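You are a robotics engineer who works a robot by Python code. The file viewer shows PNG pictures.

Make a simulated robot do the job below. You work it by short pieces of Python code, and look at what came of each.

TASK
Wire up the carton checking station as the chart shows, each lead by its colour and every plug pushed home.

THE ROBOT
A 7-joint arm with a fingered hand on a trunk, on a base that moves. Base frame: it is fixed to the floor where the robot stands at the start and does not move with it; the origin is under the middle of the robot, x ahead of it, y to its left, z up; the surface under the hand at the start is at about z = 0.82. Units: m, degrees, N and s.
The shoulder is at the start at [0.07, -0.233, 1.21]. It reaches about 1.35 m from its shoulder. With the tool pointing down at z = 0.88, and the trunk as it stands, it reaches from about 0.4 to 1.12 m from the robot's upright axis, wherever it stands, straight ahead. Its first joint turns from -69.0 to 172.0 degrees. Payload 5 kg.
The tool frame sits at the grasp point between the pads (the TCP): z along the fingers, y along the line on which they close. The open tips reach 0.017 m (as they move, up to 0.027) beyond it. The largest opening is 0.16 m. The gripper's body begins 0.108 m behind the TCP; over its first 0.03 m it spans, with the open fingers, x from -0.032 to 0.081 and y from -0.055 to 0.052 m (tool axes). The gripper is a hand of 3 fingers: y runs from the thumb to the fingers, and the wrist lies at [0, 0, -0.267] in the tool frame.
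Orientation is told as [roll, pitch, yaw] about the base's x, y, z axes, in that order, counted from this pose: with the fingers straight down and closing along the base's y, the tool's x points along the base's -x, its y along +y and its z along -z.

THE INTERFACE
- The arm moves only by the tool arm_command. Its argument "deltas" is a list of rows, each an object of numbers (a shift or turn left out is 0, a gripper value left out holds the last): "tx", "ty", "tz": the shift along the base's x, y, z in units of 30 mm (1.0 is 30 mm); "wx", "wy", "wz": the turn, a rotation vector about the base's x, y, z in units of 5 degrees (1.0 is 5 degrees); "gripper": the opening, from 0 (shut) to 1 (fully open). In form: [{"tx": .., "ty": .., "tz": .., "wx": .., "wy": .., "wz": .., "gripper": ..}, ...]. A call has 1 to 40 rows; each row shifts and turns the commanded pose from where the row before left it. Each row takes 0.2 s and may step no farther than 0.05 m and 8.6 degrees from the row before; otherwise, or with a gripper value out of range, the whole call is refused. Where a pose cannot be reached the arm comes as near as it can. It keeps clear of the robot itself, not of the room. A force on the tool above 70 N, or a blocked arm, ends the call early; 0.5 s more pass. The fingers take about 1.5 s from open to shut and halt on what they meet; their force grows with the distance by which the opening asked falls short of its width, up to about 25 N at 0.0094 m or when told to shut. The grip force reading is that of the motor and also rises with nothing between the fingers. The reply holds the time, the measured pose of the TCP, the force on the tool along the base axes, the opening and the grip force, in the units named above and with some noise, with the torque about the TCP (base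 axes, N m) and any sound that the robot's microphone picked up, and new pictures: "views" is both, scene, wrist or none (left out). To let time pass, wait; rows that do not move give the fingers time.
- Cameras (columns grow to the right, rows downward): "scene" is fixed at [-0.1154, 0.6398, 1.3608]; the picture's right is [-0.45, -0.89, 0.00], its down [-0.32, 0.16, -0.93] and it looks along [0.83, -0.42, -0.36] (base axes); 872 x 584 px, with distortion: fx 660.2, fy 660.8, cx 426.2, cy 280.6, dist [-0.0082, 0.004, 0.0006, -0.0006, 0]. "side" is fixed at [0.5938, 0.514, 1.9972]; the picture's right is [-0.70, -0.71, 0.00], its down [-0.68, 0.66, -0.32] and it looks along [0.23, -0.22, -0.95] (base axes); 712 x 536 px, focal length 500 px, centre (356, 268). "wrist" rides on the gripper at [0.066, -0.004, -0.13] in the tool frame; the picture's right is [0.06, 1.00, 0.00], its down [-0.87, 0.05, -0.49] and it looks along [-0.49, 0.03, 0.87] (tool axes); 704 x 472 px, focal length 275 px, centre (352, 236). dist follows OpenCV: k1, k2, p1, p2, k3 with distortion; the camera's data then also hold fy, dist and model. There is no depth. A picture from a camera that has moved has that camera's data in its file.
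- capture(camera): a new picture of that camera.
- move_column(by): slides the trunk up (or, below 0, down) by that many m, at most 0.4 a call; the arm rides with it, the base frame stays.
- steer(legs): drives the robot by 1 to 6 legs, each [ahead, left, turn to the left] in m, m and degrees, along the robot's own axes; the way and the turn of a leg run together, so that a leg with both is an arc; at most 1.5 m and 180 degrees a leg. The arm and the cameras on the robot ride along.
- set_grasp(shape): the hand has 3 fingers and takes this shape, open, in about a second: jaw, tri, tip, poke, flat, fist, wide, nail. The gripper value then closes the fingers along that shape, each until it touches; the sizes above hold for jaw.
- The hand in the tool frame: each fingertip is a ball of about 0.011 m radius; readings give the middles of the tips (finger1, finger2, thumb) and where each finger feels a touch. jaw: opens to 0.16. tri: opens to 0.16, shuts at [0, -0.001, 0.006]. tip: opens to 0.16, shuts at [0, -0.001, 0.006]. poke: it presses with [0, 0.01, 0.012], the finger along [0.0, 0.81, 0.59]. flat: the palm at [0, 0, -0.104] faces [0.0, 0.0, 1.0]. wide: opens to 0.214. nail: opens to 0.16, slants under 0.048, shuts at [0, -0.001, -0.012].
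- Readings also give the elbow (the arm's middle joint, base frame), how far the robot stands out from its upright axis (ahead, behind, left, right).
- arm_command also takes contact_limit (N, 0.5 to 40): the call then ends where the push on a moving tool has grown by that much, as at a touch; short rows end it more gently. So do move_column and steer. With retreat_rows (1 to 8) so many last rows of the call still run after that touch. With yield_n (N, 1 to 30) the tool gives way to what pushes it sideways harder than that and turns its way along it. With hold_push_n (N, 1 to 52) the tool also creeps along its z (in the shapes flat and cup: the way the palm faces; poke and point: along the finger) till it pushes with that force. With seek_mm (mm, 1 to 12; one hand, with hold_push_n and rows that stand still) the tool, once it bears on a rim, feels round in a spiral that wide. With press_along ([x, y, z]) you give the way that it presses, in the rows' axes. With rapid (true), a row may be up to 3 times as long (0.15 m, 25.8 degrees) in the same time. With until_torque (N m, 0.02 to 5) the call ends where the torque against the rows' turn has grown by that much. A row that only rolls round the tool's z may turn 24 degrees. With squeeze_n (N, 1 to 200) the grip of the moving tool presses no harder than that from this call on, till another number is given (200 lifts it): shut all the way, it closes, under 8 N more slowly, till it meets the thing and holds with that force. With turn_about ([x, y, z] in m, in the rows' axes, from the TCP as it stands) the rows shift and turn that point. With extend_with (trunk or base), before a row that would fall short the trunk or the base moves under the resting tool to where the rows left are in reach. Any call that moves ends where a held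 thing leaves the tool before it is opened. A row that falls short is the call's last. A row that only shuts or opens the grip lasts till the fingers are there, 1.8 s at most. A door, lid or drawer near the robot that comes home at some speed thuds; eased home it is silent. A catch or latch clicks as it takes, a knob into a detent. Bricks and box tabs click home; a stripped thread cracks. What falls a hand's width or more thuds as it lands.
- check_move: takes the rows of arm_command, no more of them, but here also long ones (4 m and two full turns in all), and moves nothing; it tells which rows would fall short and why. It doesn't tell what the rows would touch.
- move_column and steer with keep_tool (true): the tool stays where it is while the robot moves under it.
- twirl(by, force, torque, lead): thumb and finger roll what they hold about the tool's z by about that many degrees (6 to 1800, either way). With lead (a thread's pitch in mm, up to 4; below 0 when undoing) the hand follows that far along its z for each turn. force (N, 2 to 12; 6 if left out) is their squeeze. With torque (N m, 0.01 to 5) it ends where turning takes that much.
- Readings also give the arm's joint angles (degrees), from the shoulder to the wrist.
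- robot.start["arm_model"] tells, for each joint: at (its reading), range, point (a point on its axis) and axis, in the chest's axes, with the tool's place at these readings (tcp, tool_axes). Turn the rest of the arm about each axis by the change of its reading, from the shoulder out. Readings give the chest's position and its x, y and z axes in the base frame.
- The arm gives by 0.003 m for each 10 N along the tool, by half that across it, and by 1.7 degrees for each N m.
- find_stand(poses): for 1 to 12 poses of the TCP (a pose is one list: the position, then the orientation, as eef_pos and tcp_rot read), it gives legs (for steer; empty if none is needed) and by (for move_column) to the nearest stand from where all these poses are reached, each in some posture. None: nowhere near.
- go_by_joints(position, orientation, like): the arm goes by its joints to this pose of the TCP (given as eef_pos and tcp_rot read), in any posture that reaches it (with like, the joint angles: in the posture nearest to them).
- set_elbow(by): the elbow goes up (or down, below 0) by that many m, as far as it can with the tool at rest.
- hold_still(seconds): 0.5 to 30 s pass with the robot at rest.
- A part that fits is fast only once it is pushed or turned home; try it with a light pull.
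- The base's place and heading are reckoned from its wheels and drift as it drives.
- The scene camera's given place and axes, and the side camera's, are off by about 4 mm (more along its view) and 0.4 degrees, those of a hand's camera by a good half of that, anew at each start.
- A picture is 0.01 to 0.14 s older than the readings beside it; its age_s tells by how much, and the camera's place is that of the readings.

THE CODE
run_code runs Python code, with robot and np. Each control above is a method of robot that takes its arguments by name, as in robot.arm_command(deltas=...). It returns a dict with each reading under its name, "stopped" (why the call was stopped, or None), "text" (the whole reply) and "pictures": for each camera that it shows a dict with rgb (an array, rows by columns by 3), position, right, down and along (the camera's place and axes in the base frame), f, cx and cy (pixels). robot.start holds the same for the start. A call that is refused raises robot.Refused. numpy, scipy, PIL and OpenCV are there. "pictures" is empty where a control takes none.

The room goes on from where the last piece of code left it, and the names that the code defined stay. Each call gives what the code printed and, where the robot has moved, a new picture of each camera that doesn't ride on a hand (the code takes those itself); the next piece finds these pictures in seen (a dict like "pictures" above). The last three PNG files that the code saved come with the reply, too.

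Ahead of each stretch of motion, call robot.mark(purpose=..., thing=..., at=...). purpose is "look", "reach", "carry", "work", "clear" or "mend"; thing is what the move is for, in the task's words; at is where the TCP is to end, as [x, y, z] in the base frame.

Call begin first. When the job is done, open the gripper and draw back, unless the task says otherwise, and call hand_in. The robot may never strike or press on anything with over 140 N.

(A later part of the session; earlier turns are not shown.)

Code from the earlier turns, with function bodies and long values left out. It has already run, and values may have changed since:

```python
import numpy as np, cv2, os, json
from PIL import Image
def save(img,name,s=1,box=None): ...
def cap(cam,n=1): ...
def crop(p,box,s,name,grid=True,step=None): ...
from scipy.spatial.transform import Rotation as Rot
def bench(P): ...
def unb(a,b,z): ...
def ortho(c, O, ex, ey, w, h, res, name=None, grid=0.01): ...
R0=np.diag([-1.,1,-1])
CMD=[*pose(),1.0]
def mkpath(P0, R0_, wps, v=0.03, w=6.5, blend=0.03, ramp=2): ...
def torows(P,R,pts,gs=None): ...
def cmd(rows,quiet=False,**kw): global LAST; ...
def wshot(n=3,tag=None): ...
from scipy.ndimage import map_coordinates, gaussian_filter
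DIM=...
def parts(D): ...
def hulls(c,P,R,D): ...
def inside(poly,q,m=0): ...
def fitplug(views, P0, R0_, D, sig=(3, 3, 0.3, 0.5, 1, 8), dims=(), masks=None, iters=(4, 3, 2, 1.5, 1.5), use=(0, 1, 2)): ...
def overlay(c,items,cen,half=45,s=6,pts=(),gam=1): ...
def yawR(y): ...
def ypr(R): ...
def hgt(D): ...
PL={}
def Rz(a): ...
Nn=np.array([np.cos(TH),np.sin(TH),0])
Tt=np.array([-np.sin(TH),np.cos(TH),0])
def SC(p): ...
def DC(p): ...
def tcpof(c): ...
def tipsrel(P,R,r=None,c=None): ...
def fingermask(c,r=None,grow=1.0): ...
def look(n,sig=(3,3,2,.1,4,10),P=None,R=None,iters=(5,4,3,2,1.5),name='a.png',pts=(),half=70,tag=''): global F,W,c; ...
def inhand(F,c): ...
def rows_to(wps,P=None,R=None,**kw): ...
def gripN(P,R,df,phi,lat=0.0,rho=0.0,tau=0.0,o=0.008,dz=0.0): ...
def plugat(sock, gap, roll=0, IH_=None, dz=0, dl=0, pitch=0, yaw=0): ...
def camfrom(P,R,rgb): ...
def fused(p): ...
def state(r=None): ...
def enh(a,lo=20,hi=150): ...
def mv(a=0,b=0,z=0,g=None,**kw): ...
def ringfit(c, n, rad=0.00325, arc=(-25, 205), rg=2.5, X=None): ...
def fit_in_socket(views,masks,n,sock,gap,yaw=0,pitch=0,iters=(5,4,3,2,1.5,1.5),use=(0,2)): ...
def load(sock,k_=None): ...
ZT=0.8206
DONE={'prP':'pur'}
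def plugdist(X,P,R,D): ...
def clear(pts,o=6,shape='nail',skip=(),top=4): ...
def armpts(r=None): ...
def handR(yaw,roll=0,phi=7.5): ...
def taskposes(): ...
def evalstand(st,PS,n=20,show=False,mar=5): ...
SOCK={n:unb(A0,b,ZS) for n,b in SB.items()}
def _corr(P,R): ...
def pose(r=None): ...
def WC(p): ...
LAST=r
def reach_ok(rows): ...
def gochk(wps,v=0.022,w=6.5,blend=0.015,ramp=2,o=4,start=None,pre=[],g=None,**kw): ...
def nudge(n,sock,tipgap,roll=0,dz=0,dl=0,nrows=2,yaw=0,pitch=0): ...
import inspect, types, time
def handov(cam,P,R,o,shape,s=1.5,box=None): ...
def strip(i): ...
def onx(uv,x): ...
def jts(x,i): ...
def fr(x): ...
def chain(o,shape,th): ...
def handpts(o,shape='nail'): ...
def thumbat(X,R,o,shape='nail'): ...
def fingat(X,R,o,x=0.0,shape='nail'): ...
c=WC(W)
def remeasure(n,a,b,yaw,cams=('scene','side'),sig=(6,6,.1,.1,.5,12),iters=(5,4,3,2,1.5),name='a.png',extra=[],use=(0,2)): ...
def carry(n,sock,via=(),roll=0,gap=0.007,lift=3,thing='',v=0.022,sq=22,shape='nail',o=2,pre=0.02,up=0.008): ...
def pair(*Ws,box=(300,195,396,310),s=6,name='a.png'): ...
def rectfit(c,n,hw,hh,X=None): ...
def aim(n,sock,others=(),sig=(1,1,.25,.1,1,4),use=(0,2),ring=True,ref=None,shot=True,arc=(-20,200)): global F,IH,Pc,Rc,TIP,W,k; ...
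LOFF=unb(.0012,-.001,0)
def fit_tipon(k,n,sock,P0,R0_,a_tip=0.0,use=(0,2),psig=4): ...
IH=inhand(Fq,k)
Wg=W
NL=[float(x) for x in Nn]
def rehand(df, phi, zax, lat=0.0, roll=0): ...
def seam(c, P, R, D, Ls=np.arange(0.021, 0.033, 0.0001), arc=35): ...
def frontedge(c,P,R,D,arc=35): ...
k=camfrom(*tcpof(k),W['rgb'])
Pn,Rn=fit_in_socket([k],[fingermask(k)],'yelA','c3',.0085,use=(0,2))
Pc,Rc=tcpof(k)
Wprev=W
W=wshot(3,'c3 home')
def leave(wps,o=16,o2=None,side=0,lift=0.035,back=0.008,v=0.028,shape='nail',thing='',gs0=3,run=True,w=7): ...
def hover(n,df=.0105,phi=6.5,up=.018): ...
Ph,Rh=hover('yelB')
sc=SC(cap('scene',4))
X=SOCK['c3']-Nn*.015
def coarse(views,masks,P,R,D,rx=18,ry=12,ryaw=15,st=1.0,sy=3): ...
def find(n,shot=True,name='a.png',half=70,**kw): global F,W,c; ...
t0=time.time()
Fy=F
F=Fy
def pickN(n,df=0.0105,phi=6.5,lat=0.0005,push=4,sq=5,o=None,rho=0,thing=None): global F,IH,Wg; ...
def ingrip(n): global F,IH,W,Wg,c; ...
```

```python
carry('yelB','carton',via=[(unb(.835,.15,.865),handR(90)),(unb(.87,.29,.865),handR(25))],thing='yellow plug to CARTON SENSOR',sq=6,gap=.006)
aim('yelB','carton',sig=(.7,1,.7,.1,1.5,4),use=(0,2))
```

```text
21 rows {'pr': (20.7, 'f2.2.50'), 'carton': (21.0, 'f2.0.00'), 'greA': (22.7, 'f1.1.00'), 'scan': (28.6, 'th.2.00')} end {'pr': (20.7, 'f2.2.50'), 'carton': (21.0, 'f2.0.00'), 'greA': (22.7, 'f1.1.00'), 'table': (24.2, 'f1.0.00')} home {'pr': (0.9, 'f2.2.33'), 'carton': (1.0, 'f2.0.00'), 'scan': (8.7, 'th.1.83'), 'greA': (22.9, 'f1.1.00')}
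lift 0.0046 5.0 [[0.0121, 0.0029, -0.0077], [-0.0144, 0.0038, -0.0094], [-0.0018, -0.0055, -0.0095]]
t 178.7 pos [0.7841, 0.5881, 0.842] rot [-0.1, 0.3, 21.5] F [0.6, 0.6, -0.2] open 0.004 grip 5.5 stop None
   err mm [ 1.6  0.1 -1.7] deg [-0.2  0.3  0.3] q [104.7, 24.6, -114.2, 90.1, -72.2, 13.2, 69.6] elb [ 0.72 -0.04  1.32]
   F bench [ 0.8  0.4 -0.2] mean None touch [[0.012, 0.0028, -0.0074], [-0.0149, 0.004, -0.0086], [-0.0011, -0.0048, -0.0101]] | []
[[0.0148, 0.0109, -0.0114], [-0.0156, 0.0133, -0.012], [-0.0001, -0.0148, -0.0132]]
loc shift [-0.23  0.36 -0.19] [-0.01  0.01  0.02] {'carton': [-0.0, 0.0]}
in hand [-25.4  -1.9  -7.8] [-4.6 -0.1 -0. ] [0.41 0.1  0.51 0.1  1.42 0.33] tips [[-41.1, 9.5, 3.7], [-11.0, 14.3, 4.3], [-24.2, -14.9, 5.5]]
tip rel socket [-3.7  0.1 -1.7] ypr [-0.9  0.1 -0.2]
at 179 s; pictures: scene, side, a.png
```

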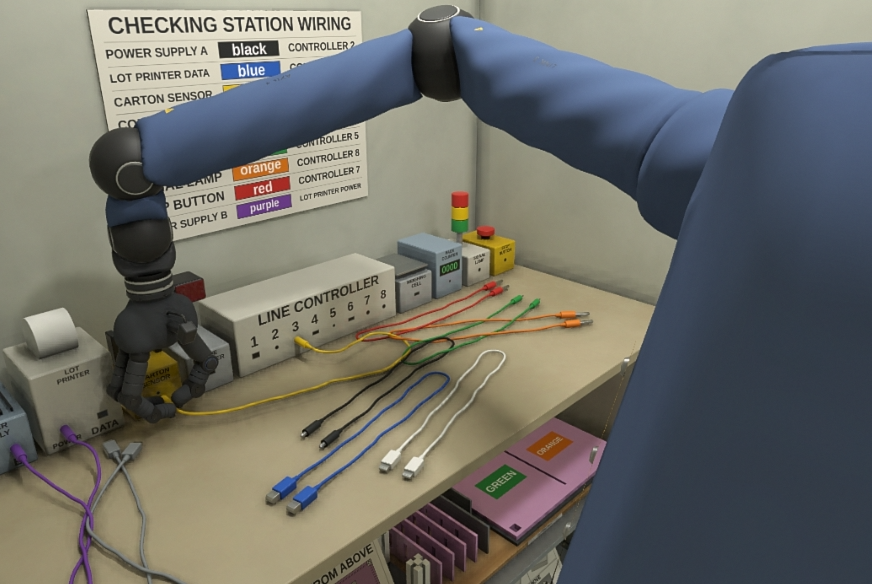

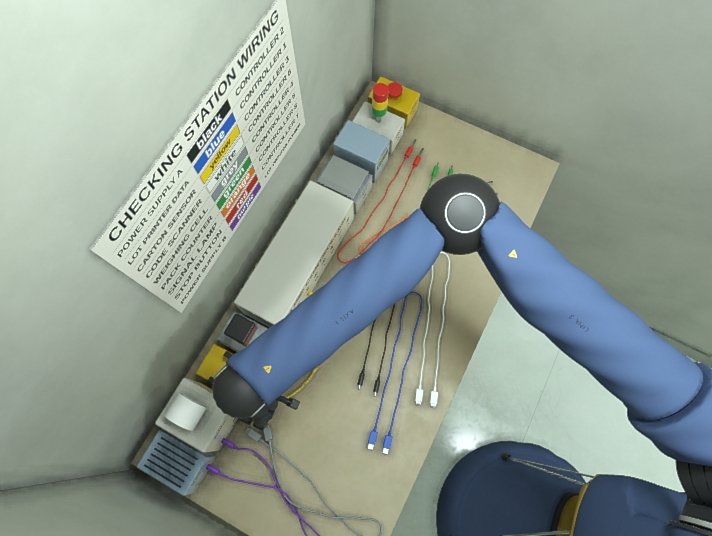

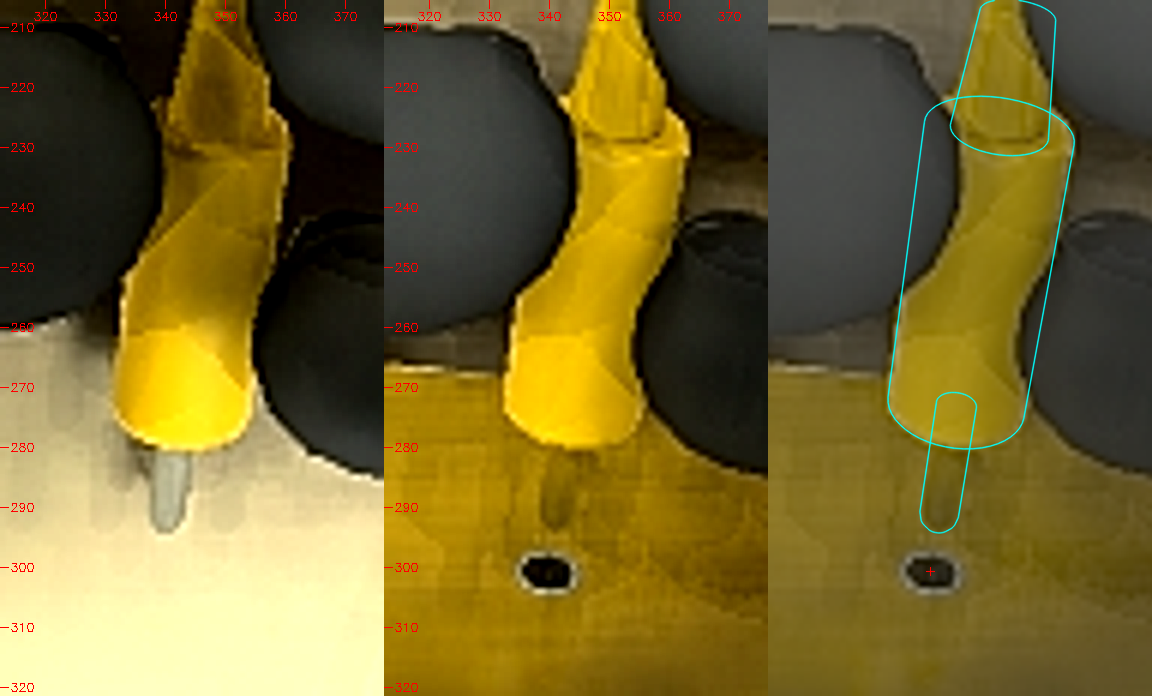

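```python
robot.mark(purpose='work',thing='yellow plug into CARTON SENSOR',at=plugat('carton',0)[0].tolist())
r=cmd(nudge('yelB','carton',0.0018,nrows=1)); state()
aim('yelB','carton',sig=(.5,.5,.4,.1,1,2),use=(0,2),arc=(-10,190))
```

```text
t 179.5 pos [0.7857, 0.5892, 0.8433] rot [0.1, 0.4, 22.4] F [-0.1, 0.1, -0.1] open 0.004 grip 5.6 stop None
   err mm [-1.   1.8 -0.5] deg [-0.   0.3 -0. ] q [105.0, 24.4, -114.8, 89.9, -71.6, 13.6, 68.6] elb [ 0.72 -0.04  1.33]
   F bench [-0.1  0.1 -0.1] mean None touch [[0.0123, 0.0027, -0.0079], [-0.0157, 0.0042, -0.0088], [-0.0014, -0.0044, -0.0109]] | []
loc shift [-0.16 -0.29 -0.16] [ 0.    0.01 -0.01] {'carton': [0.0, 0.0]}
in hand [-25.4  -1.9  -7.8] [-4.6 -0.2 -0. ] [0.28 0.1  0.33 0.1  0.97 0.31] tips [[-41.1, 9.5, 3.7], [-11.0, 14.3, 4.2], [-24.2, -14.9, 5.5]]
tip rel socket [-1.7 -0.2 -0.5] ypr [-0.1  0.1 -0. ]
at 180 s; pictures: scene, side, a.png
```

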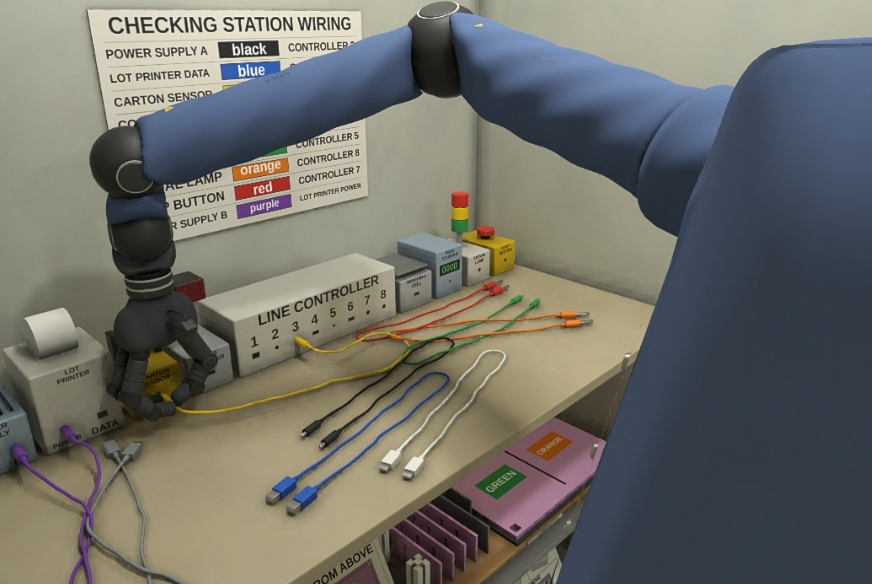

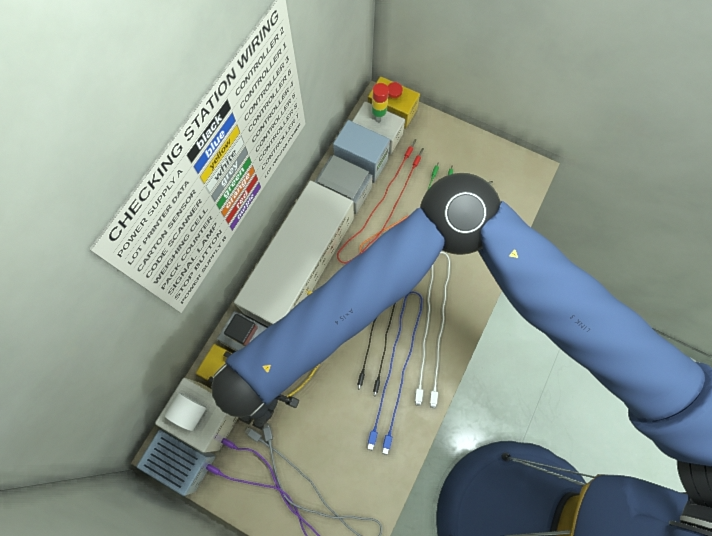

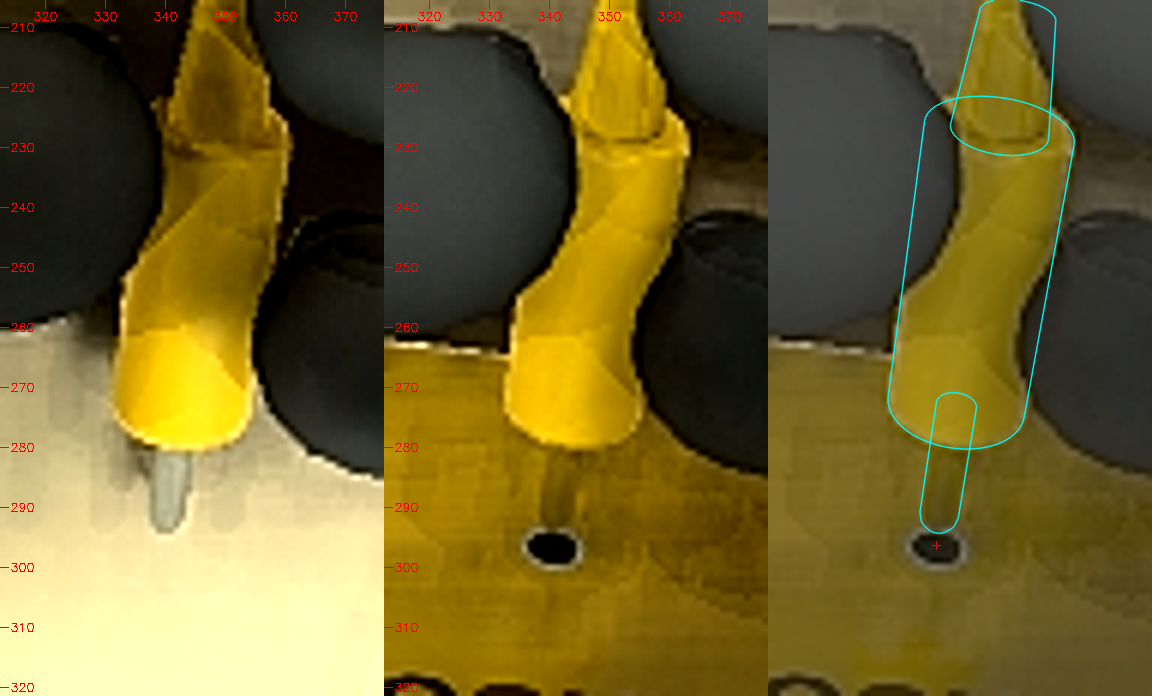

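```python
def feed(n,sock,depth,limit=3,step=1.2):
    global W,Wprev,k
    tot=depth-TIP[0]; N=int(np.ceil(tot/step)); Ps=pose()[0]; CMD[0],CMD[1]=pose(); Wprev=W
    r=cmd([mv(0.5*tot/N,-TIP[1],-TIP[2])]+[mv(tot/N)]*(N-1)+[mv(.5*tot/N)],contact_limit=limit); state()
    d=bench(pose()[0]-Ps)*1000; print('moved',d.round(1),'depth',round(d[0]+TIP[0],1))
    W=wshot(3,'feed '+sock); pair(Wprev,W)
feed('yelB','carton',6.5)
```

```text
t 181.6 pos [0.7901, 0.5891, 0.8431] rot [0.1, 0.3, 22.4] F [-1.9, -1.8, 0.0] open 0.0039 grip 6.3 stop stopped in row 7: the force on the tool changed by as much as was asked; the commanded pose now lies on the row's line, as far along as the tool got
   err mm [-4.1 -1.6 -0.7] deg [ 0.  -0.1  0. ] q [104.9, 24.2, -114.9, 89.1, -71.7, 13.8, 68.0] elb [ 0.72 -0.03  1.33]
   F bench [-2.4 -1.1  0. ] mean None touch [[0.0114, 0.0029, -0.0079], [-0.0146, 0.0043, -0.0094], [-0.0005, -0.0052, -0.0091]] | []
moved [ 4.2 -1.4 -0.2] depth 2.4
at 182 s; pictures: scene, side, a.png
```

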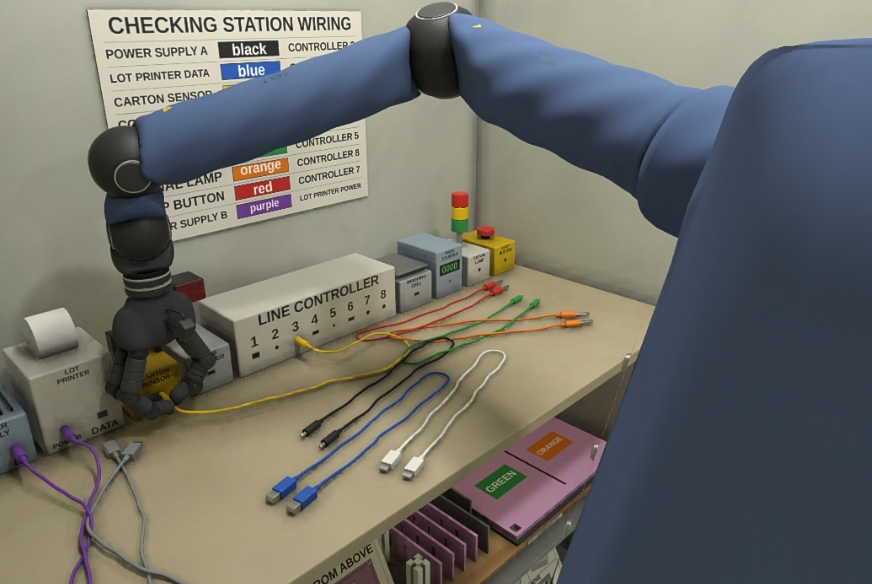

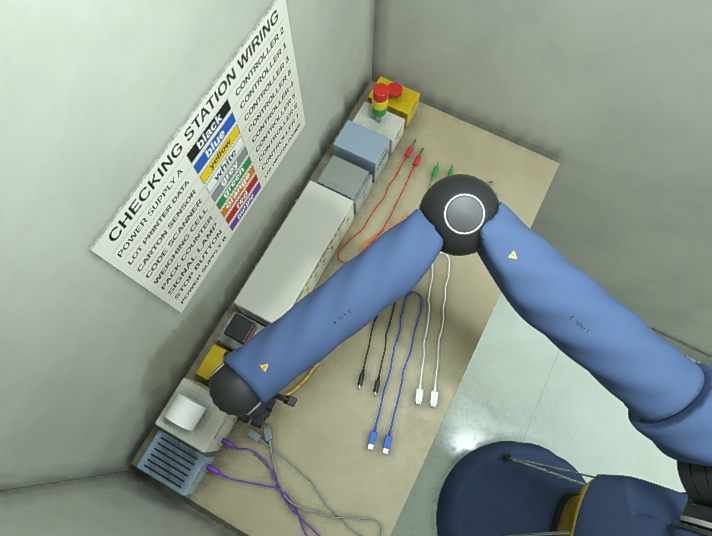

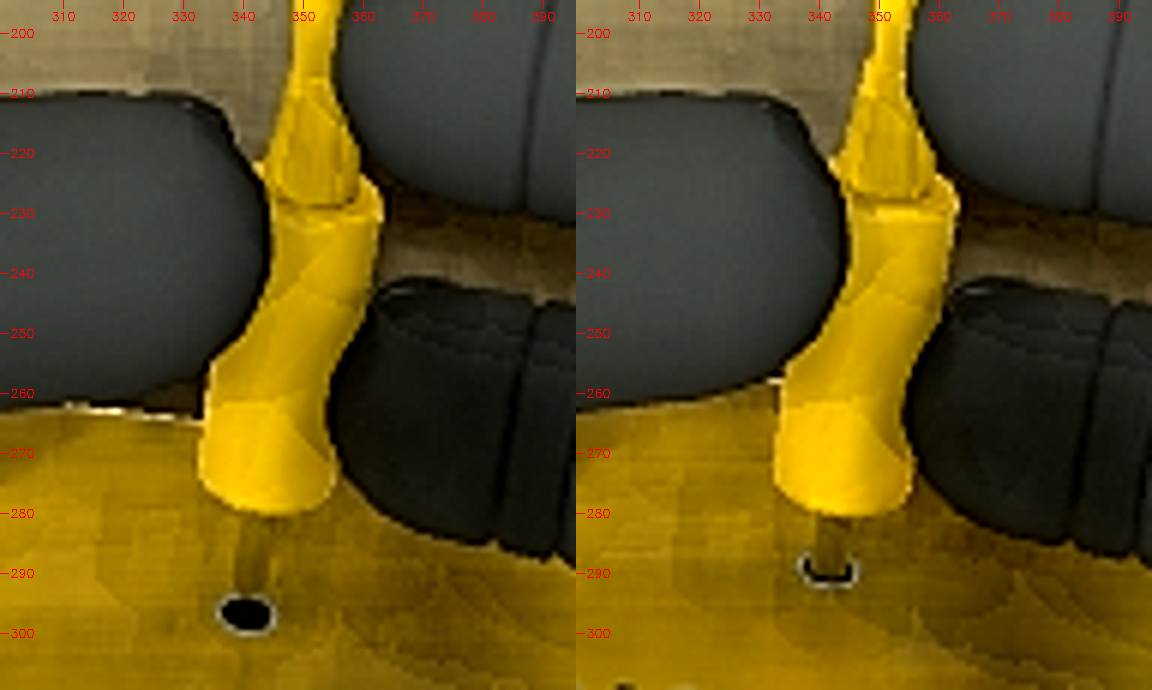

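```python
def choke(n,sock,da=-4.5,dz=-4.2,db=0,o=12.5,up=1.2,gap=.01,sq=20):
    global W,Wprev,k,Pn,Rn
    Wprev=W; Fa=min(0,bench(np.array(LAST['wrist_force'],float))[0])
    r=cmd([mv(.26*Fa,g=o),{},mv(da/2,db/2,dz/2),mv(da/2,db/2,dz/2),dict(gripper=0),{},mv(z=up)],squeeze_n=sq); state(); print(r['fingertips'])
    inview(n,sock,gap)
def inview(n,sock,gap):
    global W,k,Pn,Rn,Pc,Rc
    W=wshot(3,'in '+sock); k=fused(W); k=camfrom(*tcpof(k),W['rgb']); k.p=k.p+LOFF
    Pn,Rn=fit_in_socket([k],[fingermask(k)],n,sock,gap,use=(0,2)); print(tipsrel(Pn,Rn,LAST,k).tolist()); load(sock,k)
    Pc,Rc=tcpof(k)
    if LAST.get('touch'): print('touch rel socket',[None if t is None else ((np.array(t)@Rc.T+Pc-SOCK[sock])@yawR(0)*1000).round(1).tolist() for t in LAST['touch']])
    Image.fromarray(np.hstack([enh(overlay(k,[],Pn-Rn[:,0]*.012,48,6)),overlay(k,[(Pn,Rn,DIM[n[:3]])],Pn-Rn[:,0]*.012,48,6,pts=[SOCK[sock]],gam=.8)])).save('a.png')
choke('yelB','carton',da=-4.0,db=0.5)
```

```text
t 184.3 pos [0.7859, 0.5897, 0.8409] rot [0.1, 0.4, 22.4] F [-2.4, -0.4, -0.5] open 0.0034 grip 20.2 stop None
   err mm [-3.3 -0.3  0.1] deg [0. 0. 0.] q [104.7, 24.4, -114.7, 89.7, -71.7, 13.4, 68.4] elb [ 0.72 -0.04  1.33]
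   F bench [-2.4  0.4 -0.5] mean None touch [[0.0078, 0.0017, -0.0101], [-0.0155, 0.0043, -0.0101], [-0.0018, -0.0067, -0.0119]] | []
[[0.0157, 0.006, -0.0131], [-0.0155, 0.0123, -0.0112], [-0.0002, -0.0157, -0.0158]]
gap 10.0(0.8) mm yaw 0.8(0.4) pitch(nose down+) -2.4(3.6) off 0.10 0.05 [58]
[[-46.4, 5.5, 5.1], [-15.8, 13.9, 1.7], [-29.0, -15.1, 6.9]]
   load F [-2.4  0.4 -0.5] M about socket [0.022 0.03  0.006]
touch rel socket [[-48.5, 1.2, -0.3], [-25.5, 5.6, -0.4], [-38.2, -6.4, 1.4]]
at 184 s; pictures: scene, side, a.png
```

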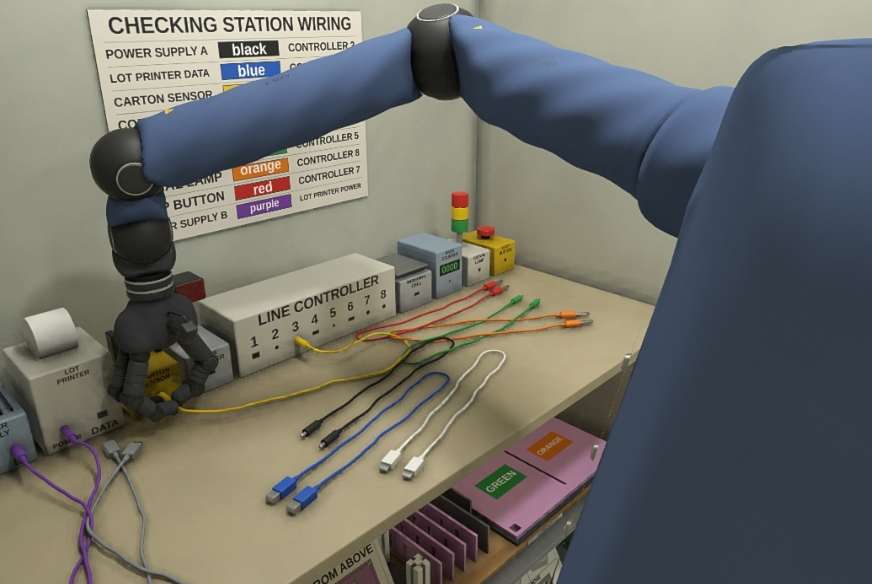

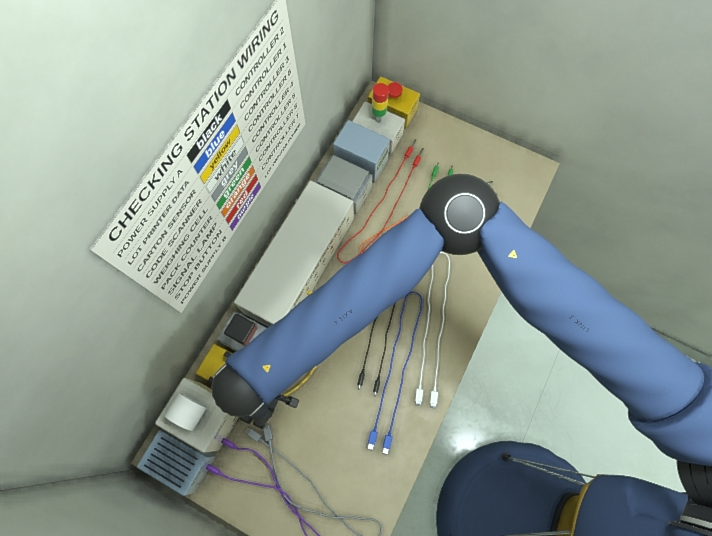

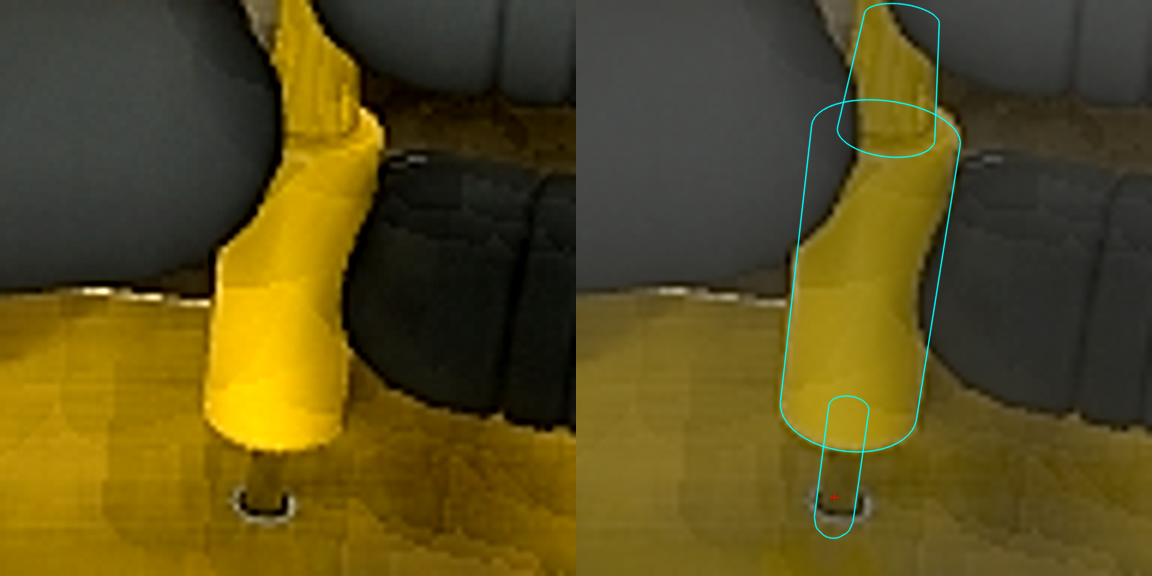

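```python
def press(sock,dist,f=17,rest=3,step=1.6):
    global W,Wprev
    Ps=pose()[0]; CMD[0],CMD[1]=pose(); Wprev=W; N=max(1,int(round(dist/step)))
    r=cmd([mv(dist/N)]*N+[{}]*rest,hold_push_n=f,press_along=NL); state()
    print('moved',(bench(pose()[0]-Ps)*1000).round(1),r['fingertips'])
    W=wshot(3,sock+' press'); pair(Wprev,W); return 'snap' in r['text']
press('carton',8)
```

```text
t 186.2 pos [0.7926, 0.5909, 0.841] rot [0.1, 0.1, 22.4] F [-15.9, -5.2, 3.4] open 0.0012 grip 19.9 stop None
   err mm [-1.3 -0.9  0.1] deg [ 0.1 -0.3  0. ] q [104.5, 24.1, -114.8, 88.6, -71.7, 13.5, 67.6] elb [ 0.72 -0.03  1.32]
   F bench [-16.7  -0.1   3.4] mean [-18.33, -6.09, 2.04] touch [[0.009, 0.0021, -0.009], [-0.0151, 0.0041, -0.0099], [-0.0014, -0.007, -0.0116]] | []
moved [ 6.7 -0.9  0.1] [[0.0154, 0.0069, -0.0123], [-0.0159, 0.0122, -0.0103], [0.0, -0.0144, -0.0141]]
at 186 s; pictures: scene, side, a.png
```

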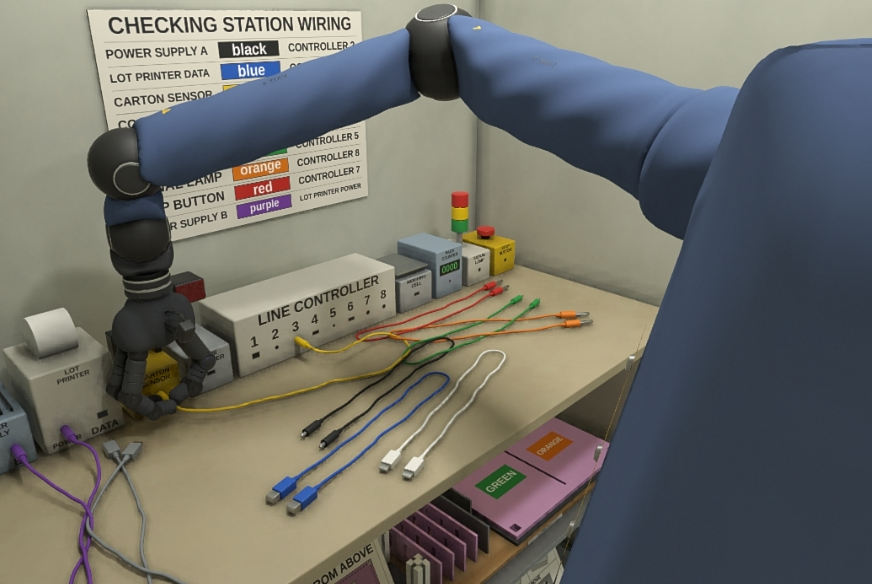

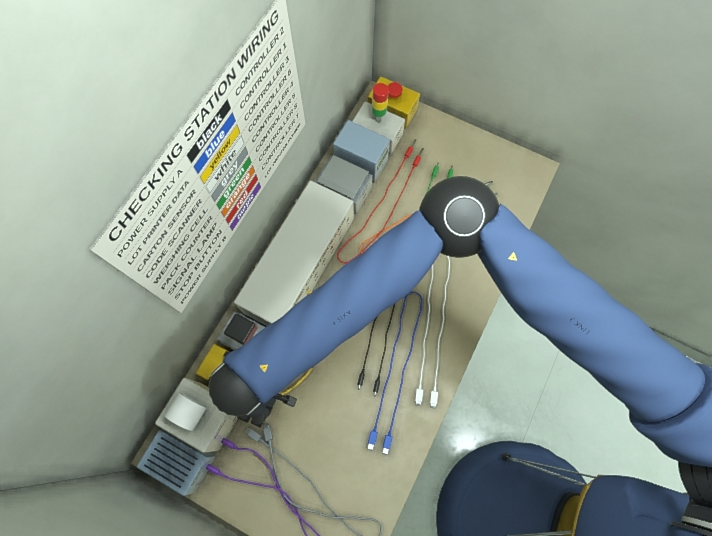

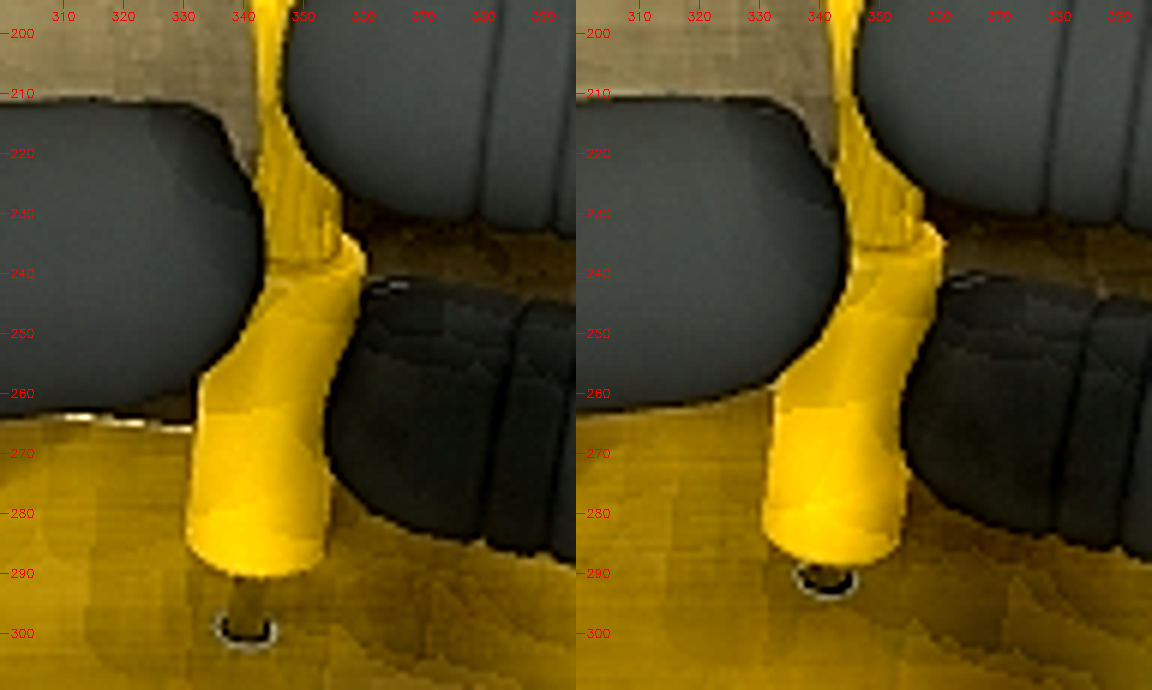

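```python
Ps=pose()[0]; CMD[0],CMD[1]=pose(); Wprev=W
r=cmd([mv(z=.7),mv(z=.7),mv(z=.6),{},{},{}],hold_push_n=17,press_along=NL); state()
print('moved',(bench(pose()[0]-Ps)*1000).round(1),r['fingertips'])
W=wshot(3,'carton press2'); pair(Wprev,W); load('carton')
```

```text
t 187.6 pos [0.7928, 0.5898, 0.8427] rot [0.0, 0.3, 22.4] F [-14.7, -2.6, 0.2] open 0.001 grip 20.2 stop None
   err mm [-0.1 -1.1 -0.3] deg [-0.2  0.1  0. ] q [104.6, 24.1, -114.7, 88.4, -71.9, 13.8, 67.5] elb [ 0.72 -0.03  1.32]
   F bench [-14.8   2.    0.2] mean [-13.63, -4.53, 0.37] touch [[0.0093, 0.0022, -0.0098], [-0.0146, 0.0041, -0.0103], [-0.001, -0.0057, -0.0103]] | []
moved [-0.1 -1.1  1.7] [[0.0154, 0.0069, -0.0123], [-0.0159, 0.0122, -0.0103], [0.0, -0.0144, -0.0141]]
   load F [-14.4  -0.1   0.4] M about socket [ 0.013  0.023 -0.061]
at 188 s; pictures: scene, side, a.png
```

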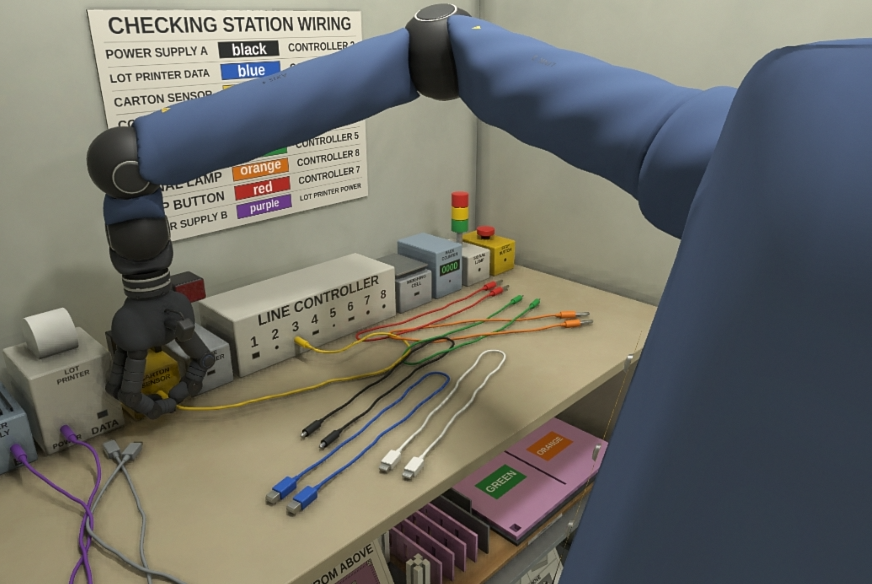

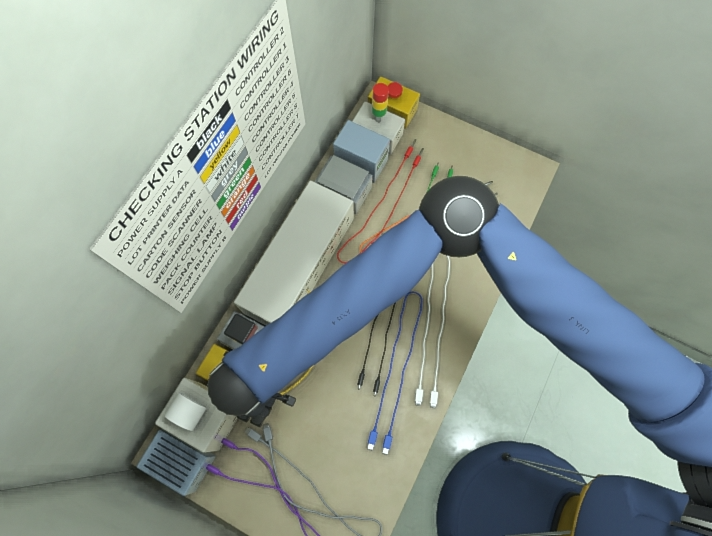

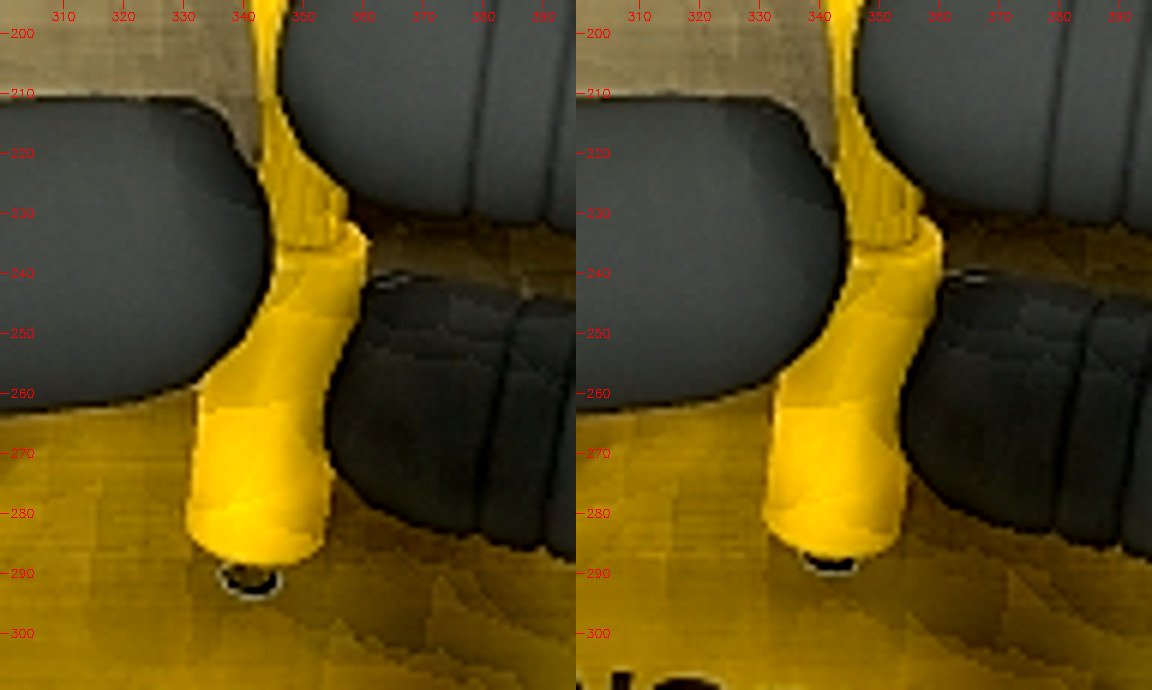

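```python
Ps=pose()[0]; CMD[0],CMD[1]=pose(); Wprev=W
r=cmd([mv(1.2,0.3,0),mv(1.2,0.2,0),{},{},{},{}],hold_push_n=18,press_along=NL); state()
print('moved',(bench(pose()[0]-Ps)*1000).round(1),r['fingertips'])
W=wshot(3,'carton press3'); pair(Wprev,W); load('carton')
```

```text
t 189.0 pos [0.7975, 0.593, 0.8418] rot [0.0, 0.3, 22.3] F [-15.7, -5.6, 0.4] open 0.001 grip 19.9 stop None
   err mm [ 3.1  1.1 -0.9] deg [ 0.  -0.  -0.1] q [104.5, 23.8, -114.7, 87.5, -72.0, 14.0, 67.0] elb [ 0.72 -0.03  1.32]
   F bench [-16.7  -0.5   0.4] mean [-13.18, -4.51, 0.61] touch [[0.0093, 0.0027, -0.0082], [-0.0147, 0.0039, -0.0109], [-0.0016, -0.0066, -0.0096]] | ['heard: snap']
moved [ 5.5  1.6 -0.9] [[0.0154, 0.0069, -0.0123], [-0.0159, 0.0122, -0.0103], [0.0, -0.0144, -0.0141]]
   load F [-13.9  -0.3   0.6] M about socket [-0.048  0.104  0.033]
at 189 s; pictures: scene, side, a.png
```

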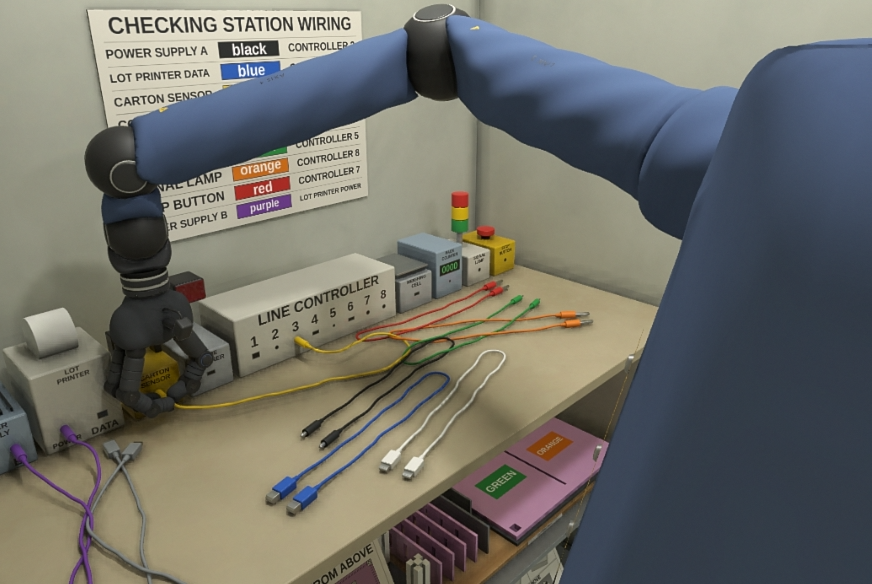

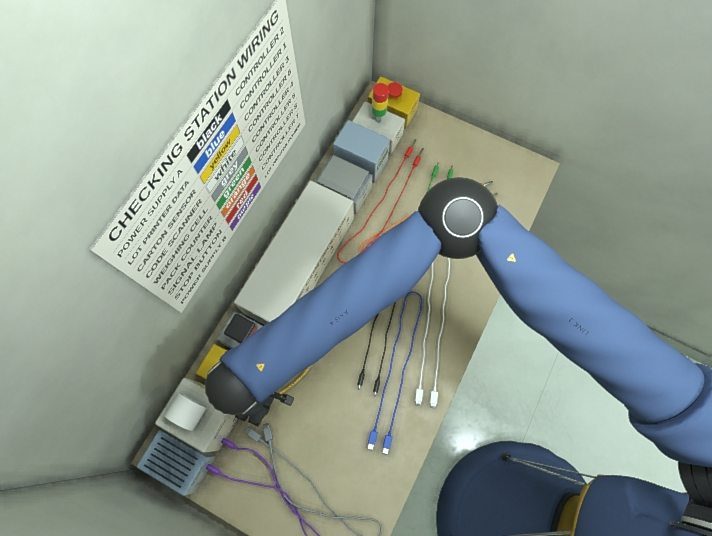

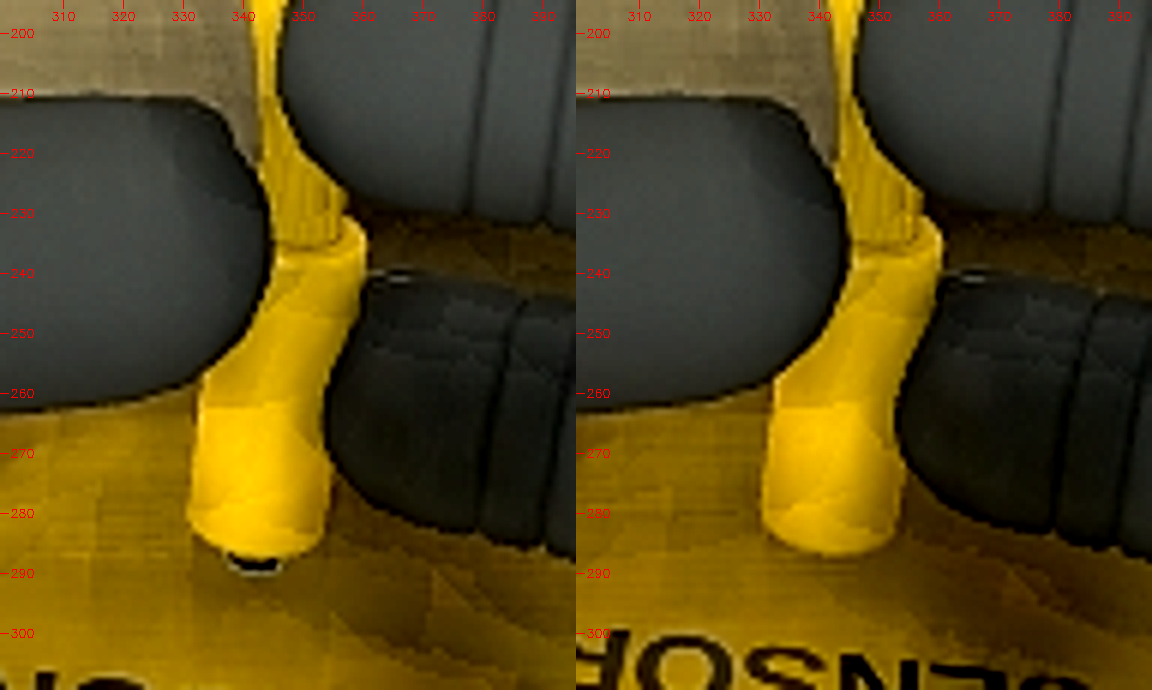

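```python
DONE['carton']='yel'
S_=cap('scene',6); D_=cap('side',6); sc,dc=SC(S_),DC(D_)
crop(S_,(345,270,605,390),5,'a.png',grid=False)
ortho(sc,unb(.80,-.27,ZT+.006),-Tt,-Nn,.56,.40,.0005,'b.png',grid=.02)
ortho(dc,unb(.80,-.27,ZT+.006),-Tt,-Nn,.56,.40,.0005,'c.png',grid=.02)
for n in('redA','redB','grnA','grnB','oraA','oraB'): print(n,bench(PL[n][0]).round(4),ypr(PL[n][1]).round(1))
```

```text
redA [ 0.9291 -0.4064  0.828 ] [-89.9   0.    0. ]
redB [ 0.8975 -0.3938  0.828 ] [-92.9   0.    0. ]
grnA [ 0.8503 -0.4202  0.827 ] [-83.9   0.    0. ]
grnB [ 0.8111 -0.4072  0.827 ] [-76.9   0.    0. ]
oraA [ 0.7129 -0.3948  0.828 ] [-131.9    0.     0. ]
oraB [ 0.6791 -0.3774  0.828 ] [-120.9    0.     0. ]
at 189 s; pictures: a.png, b.png, c.png
```

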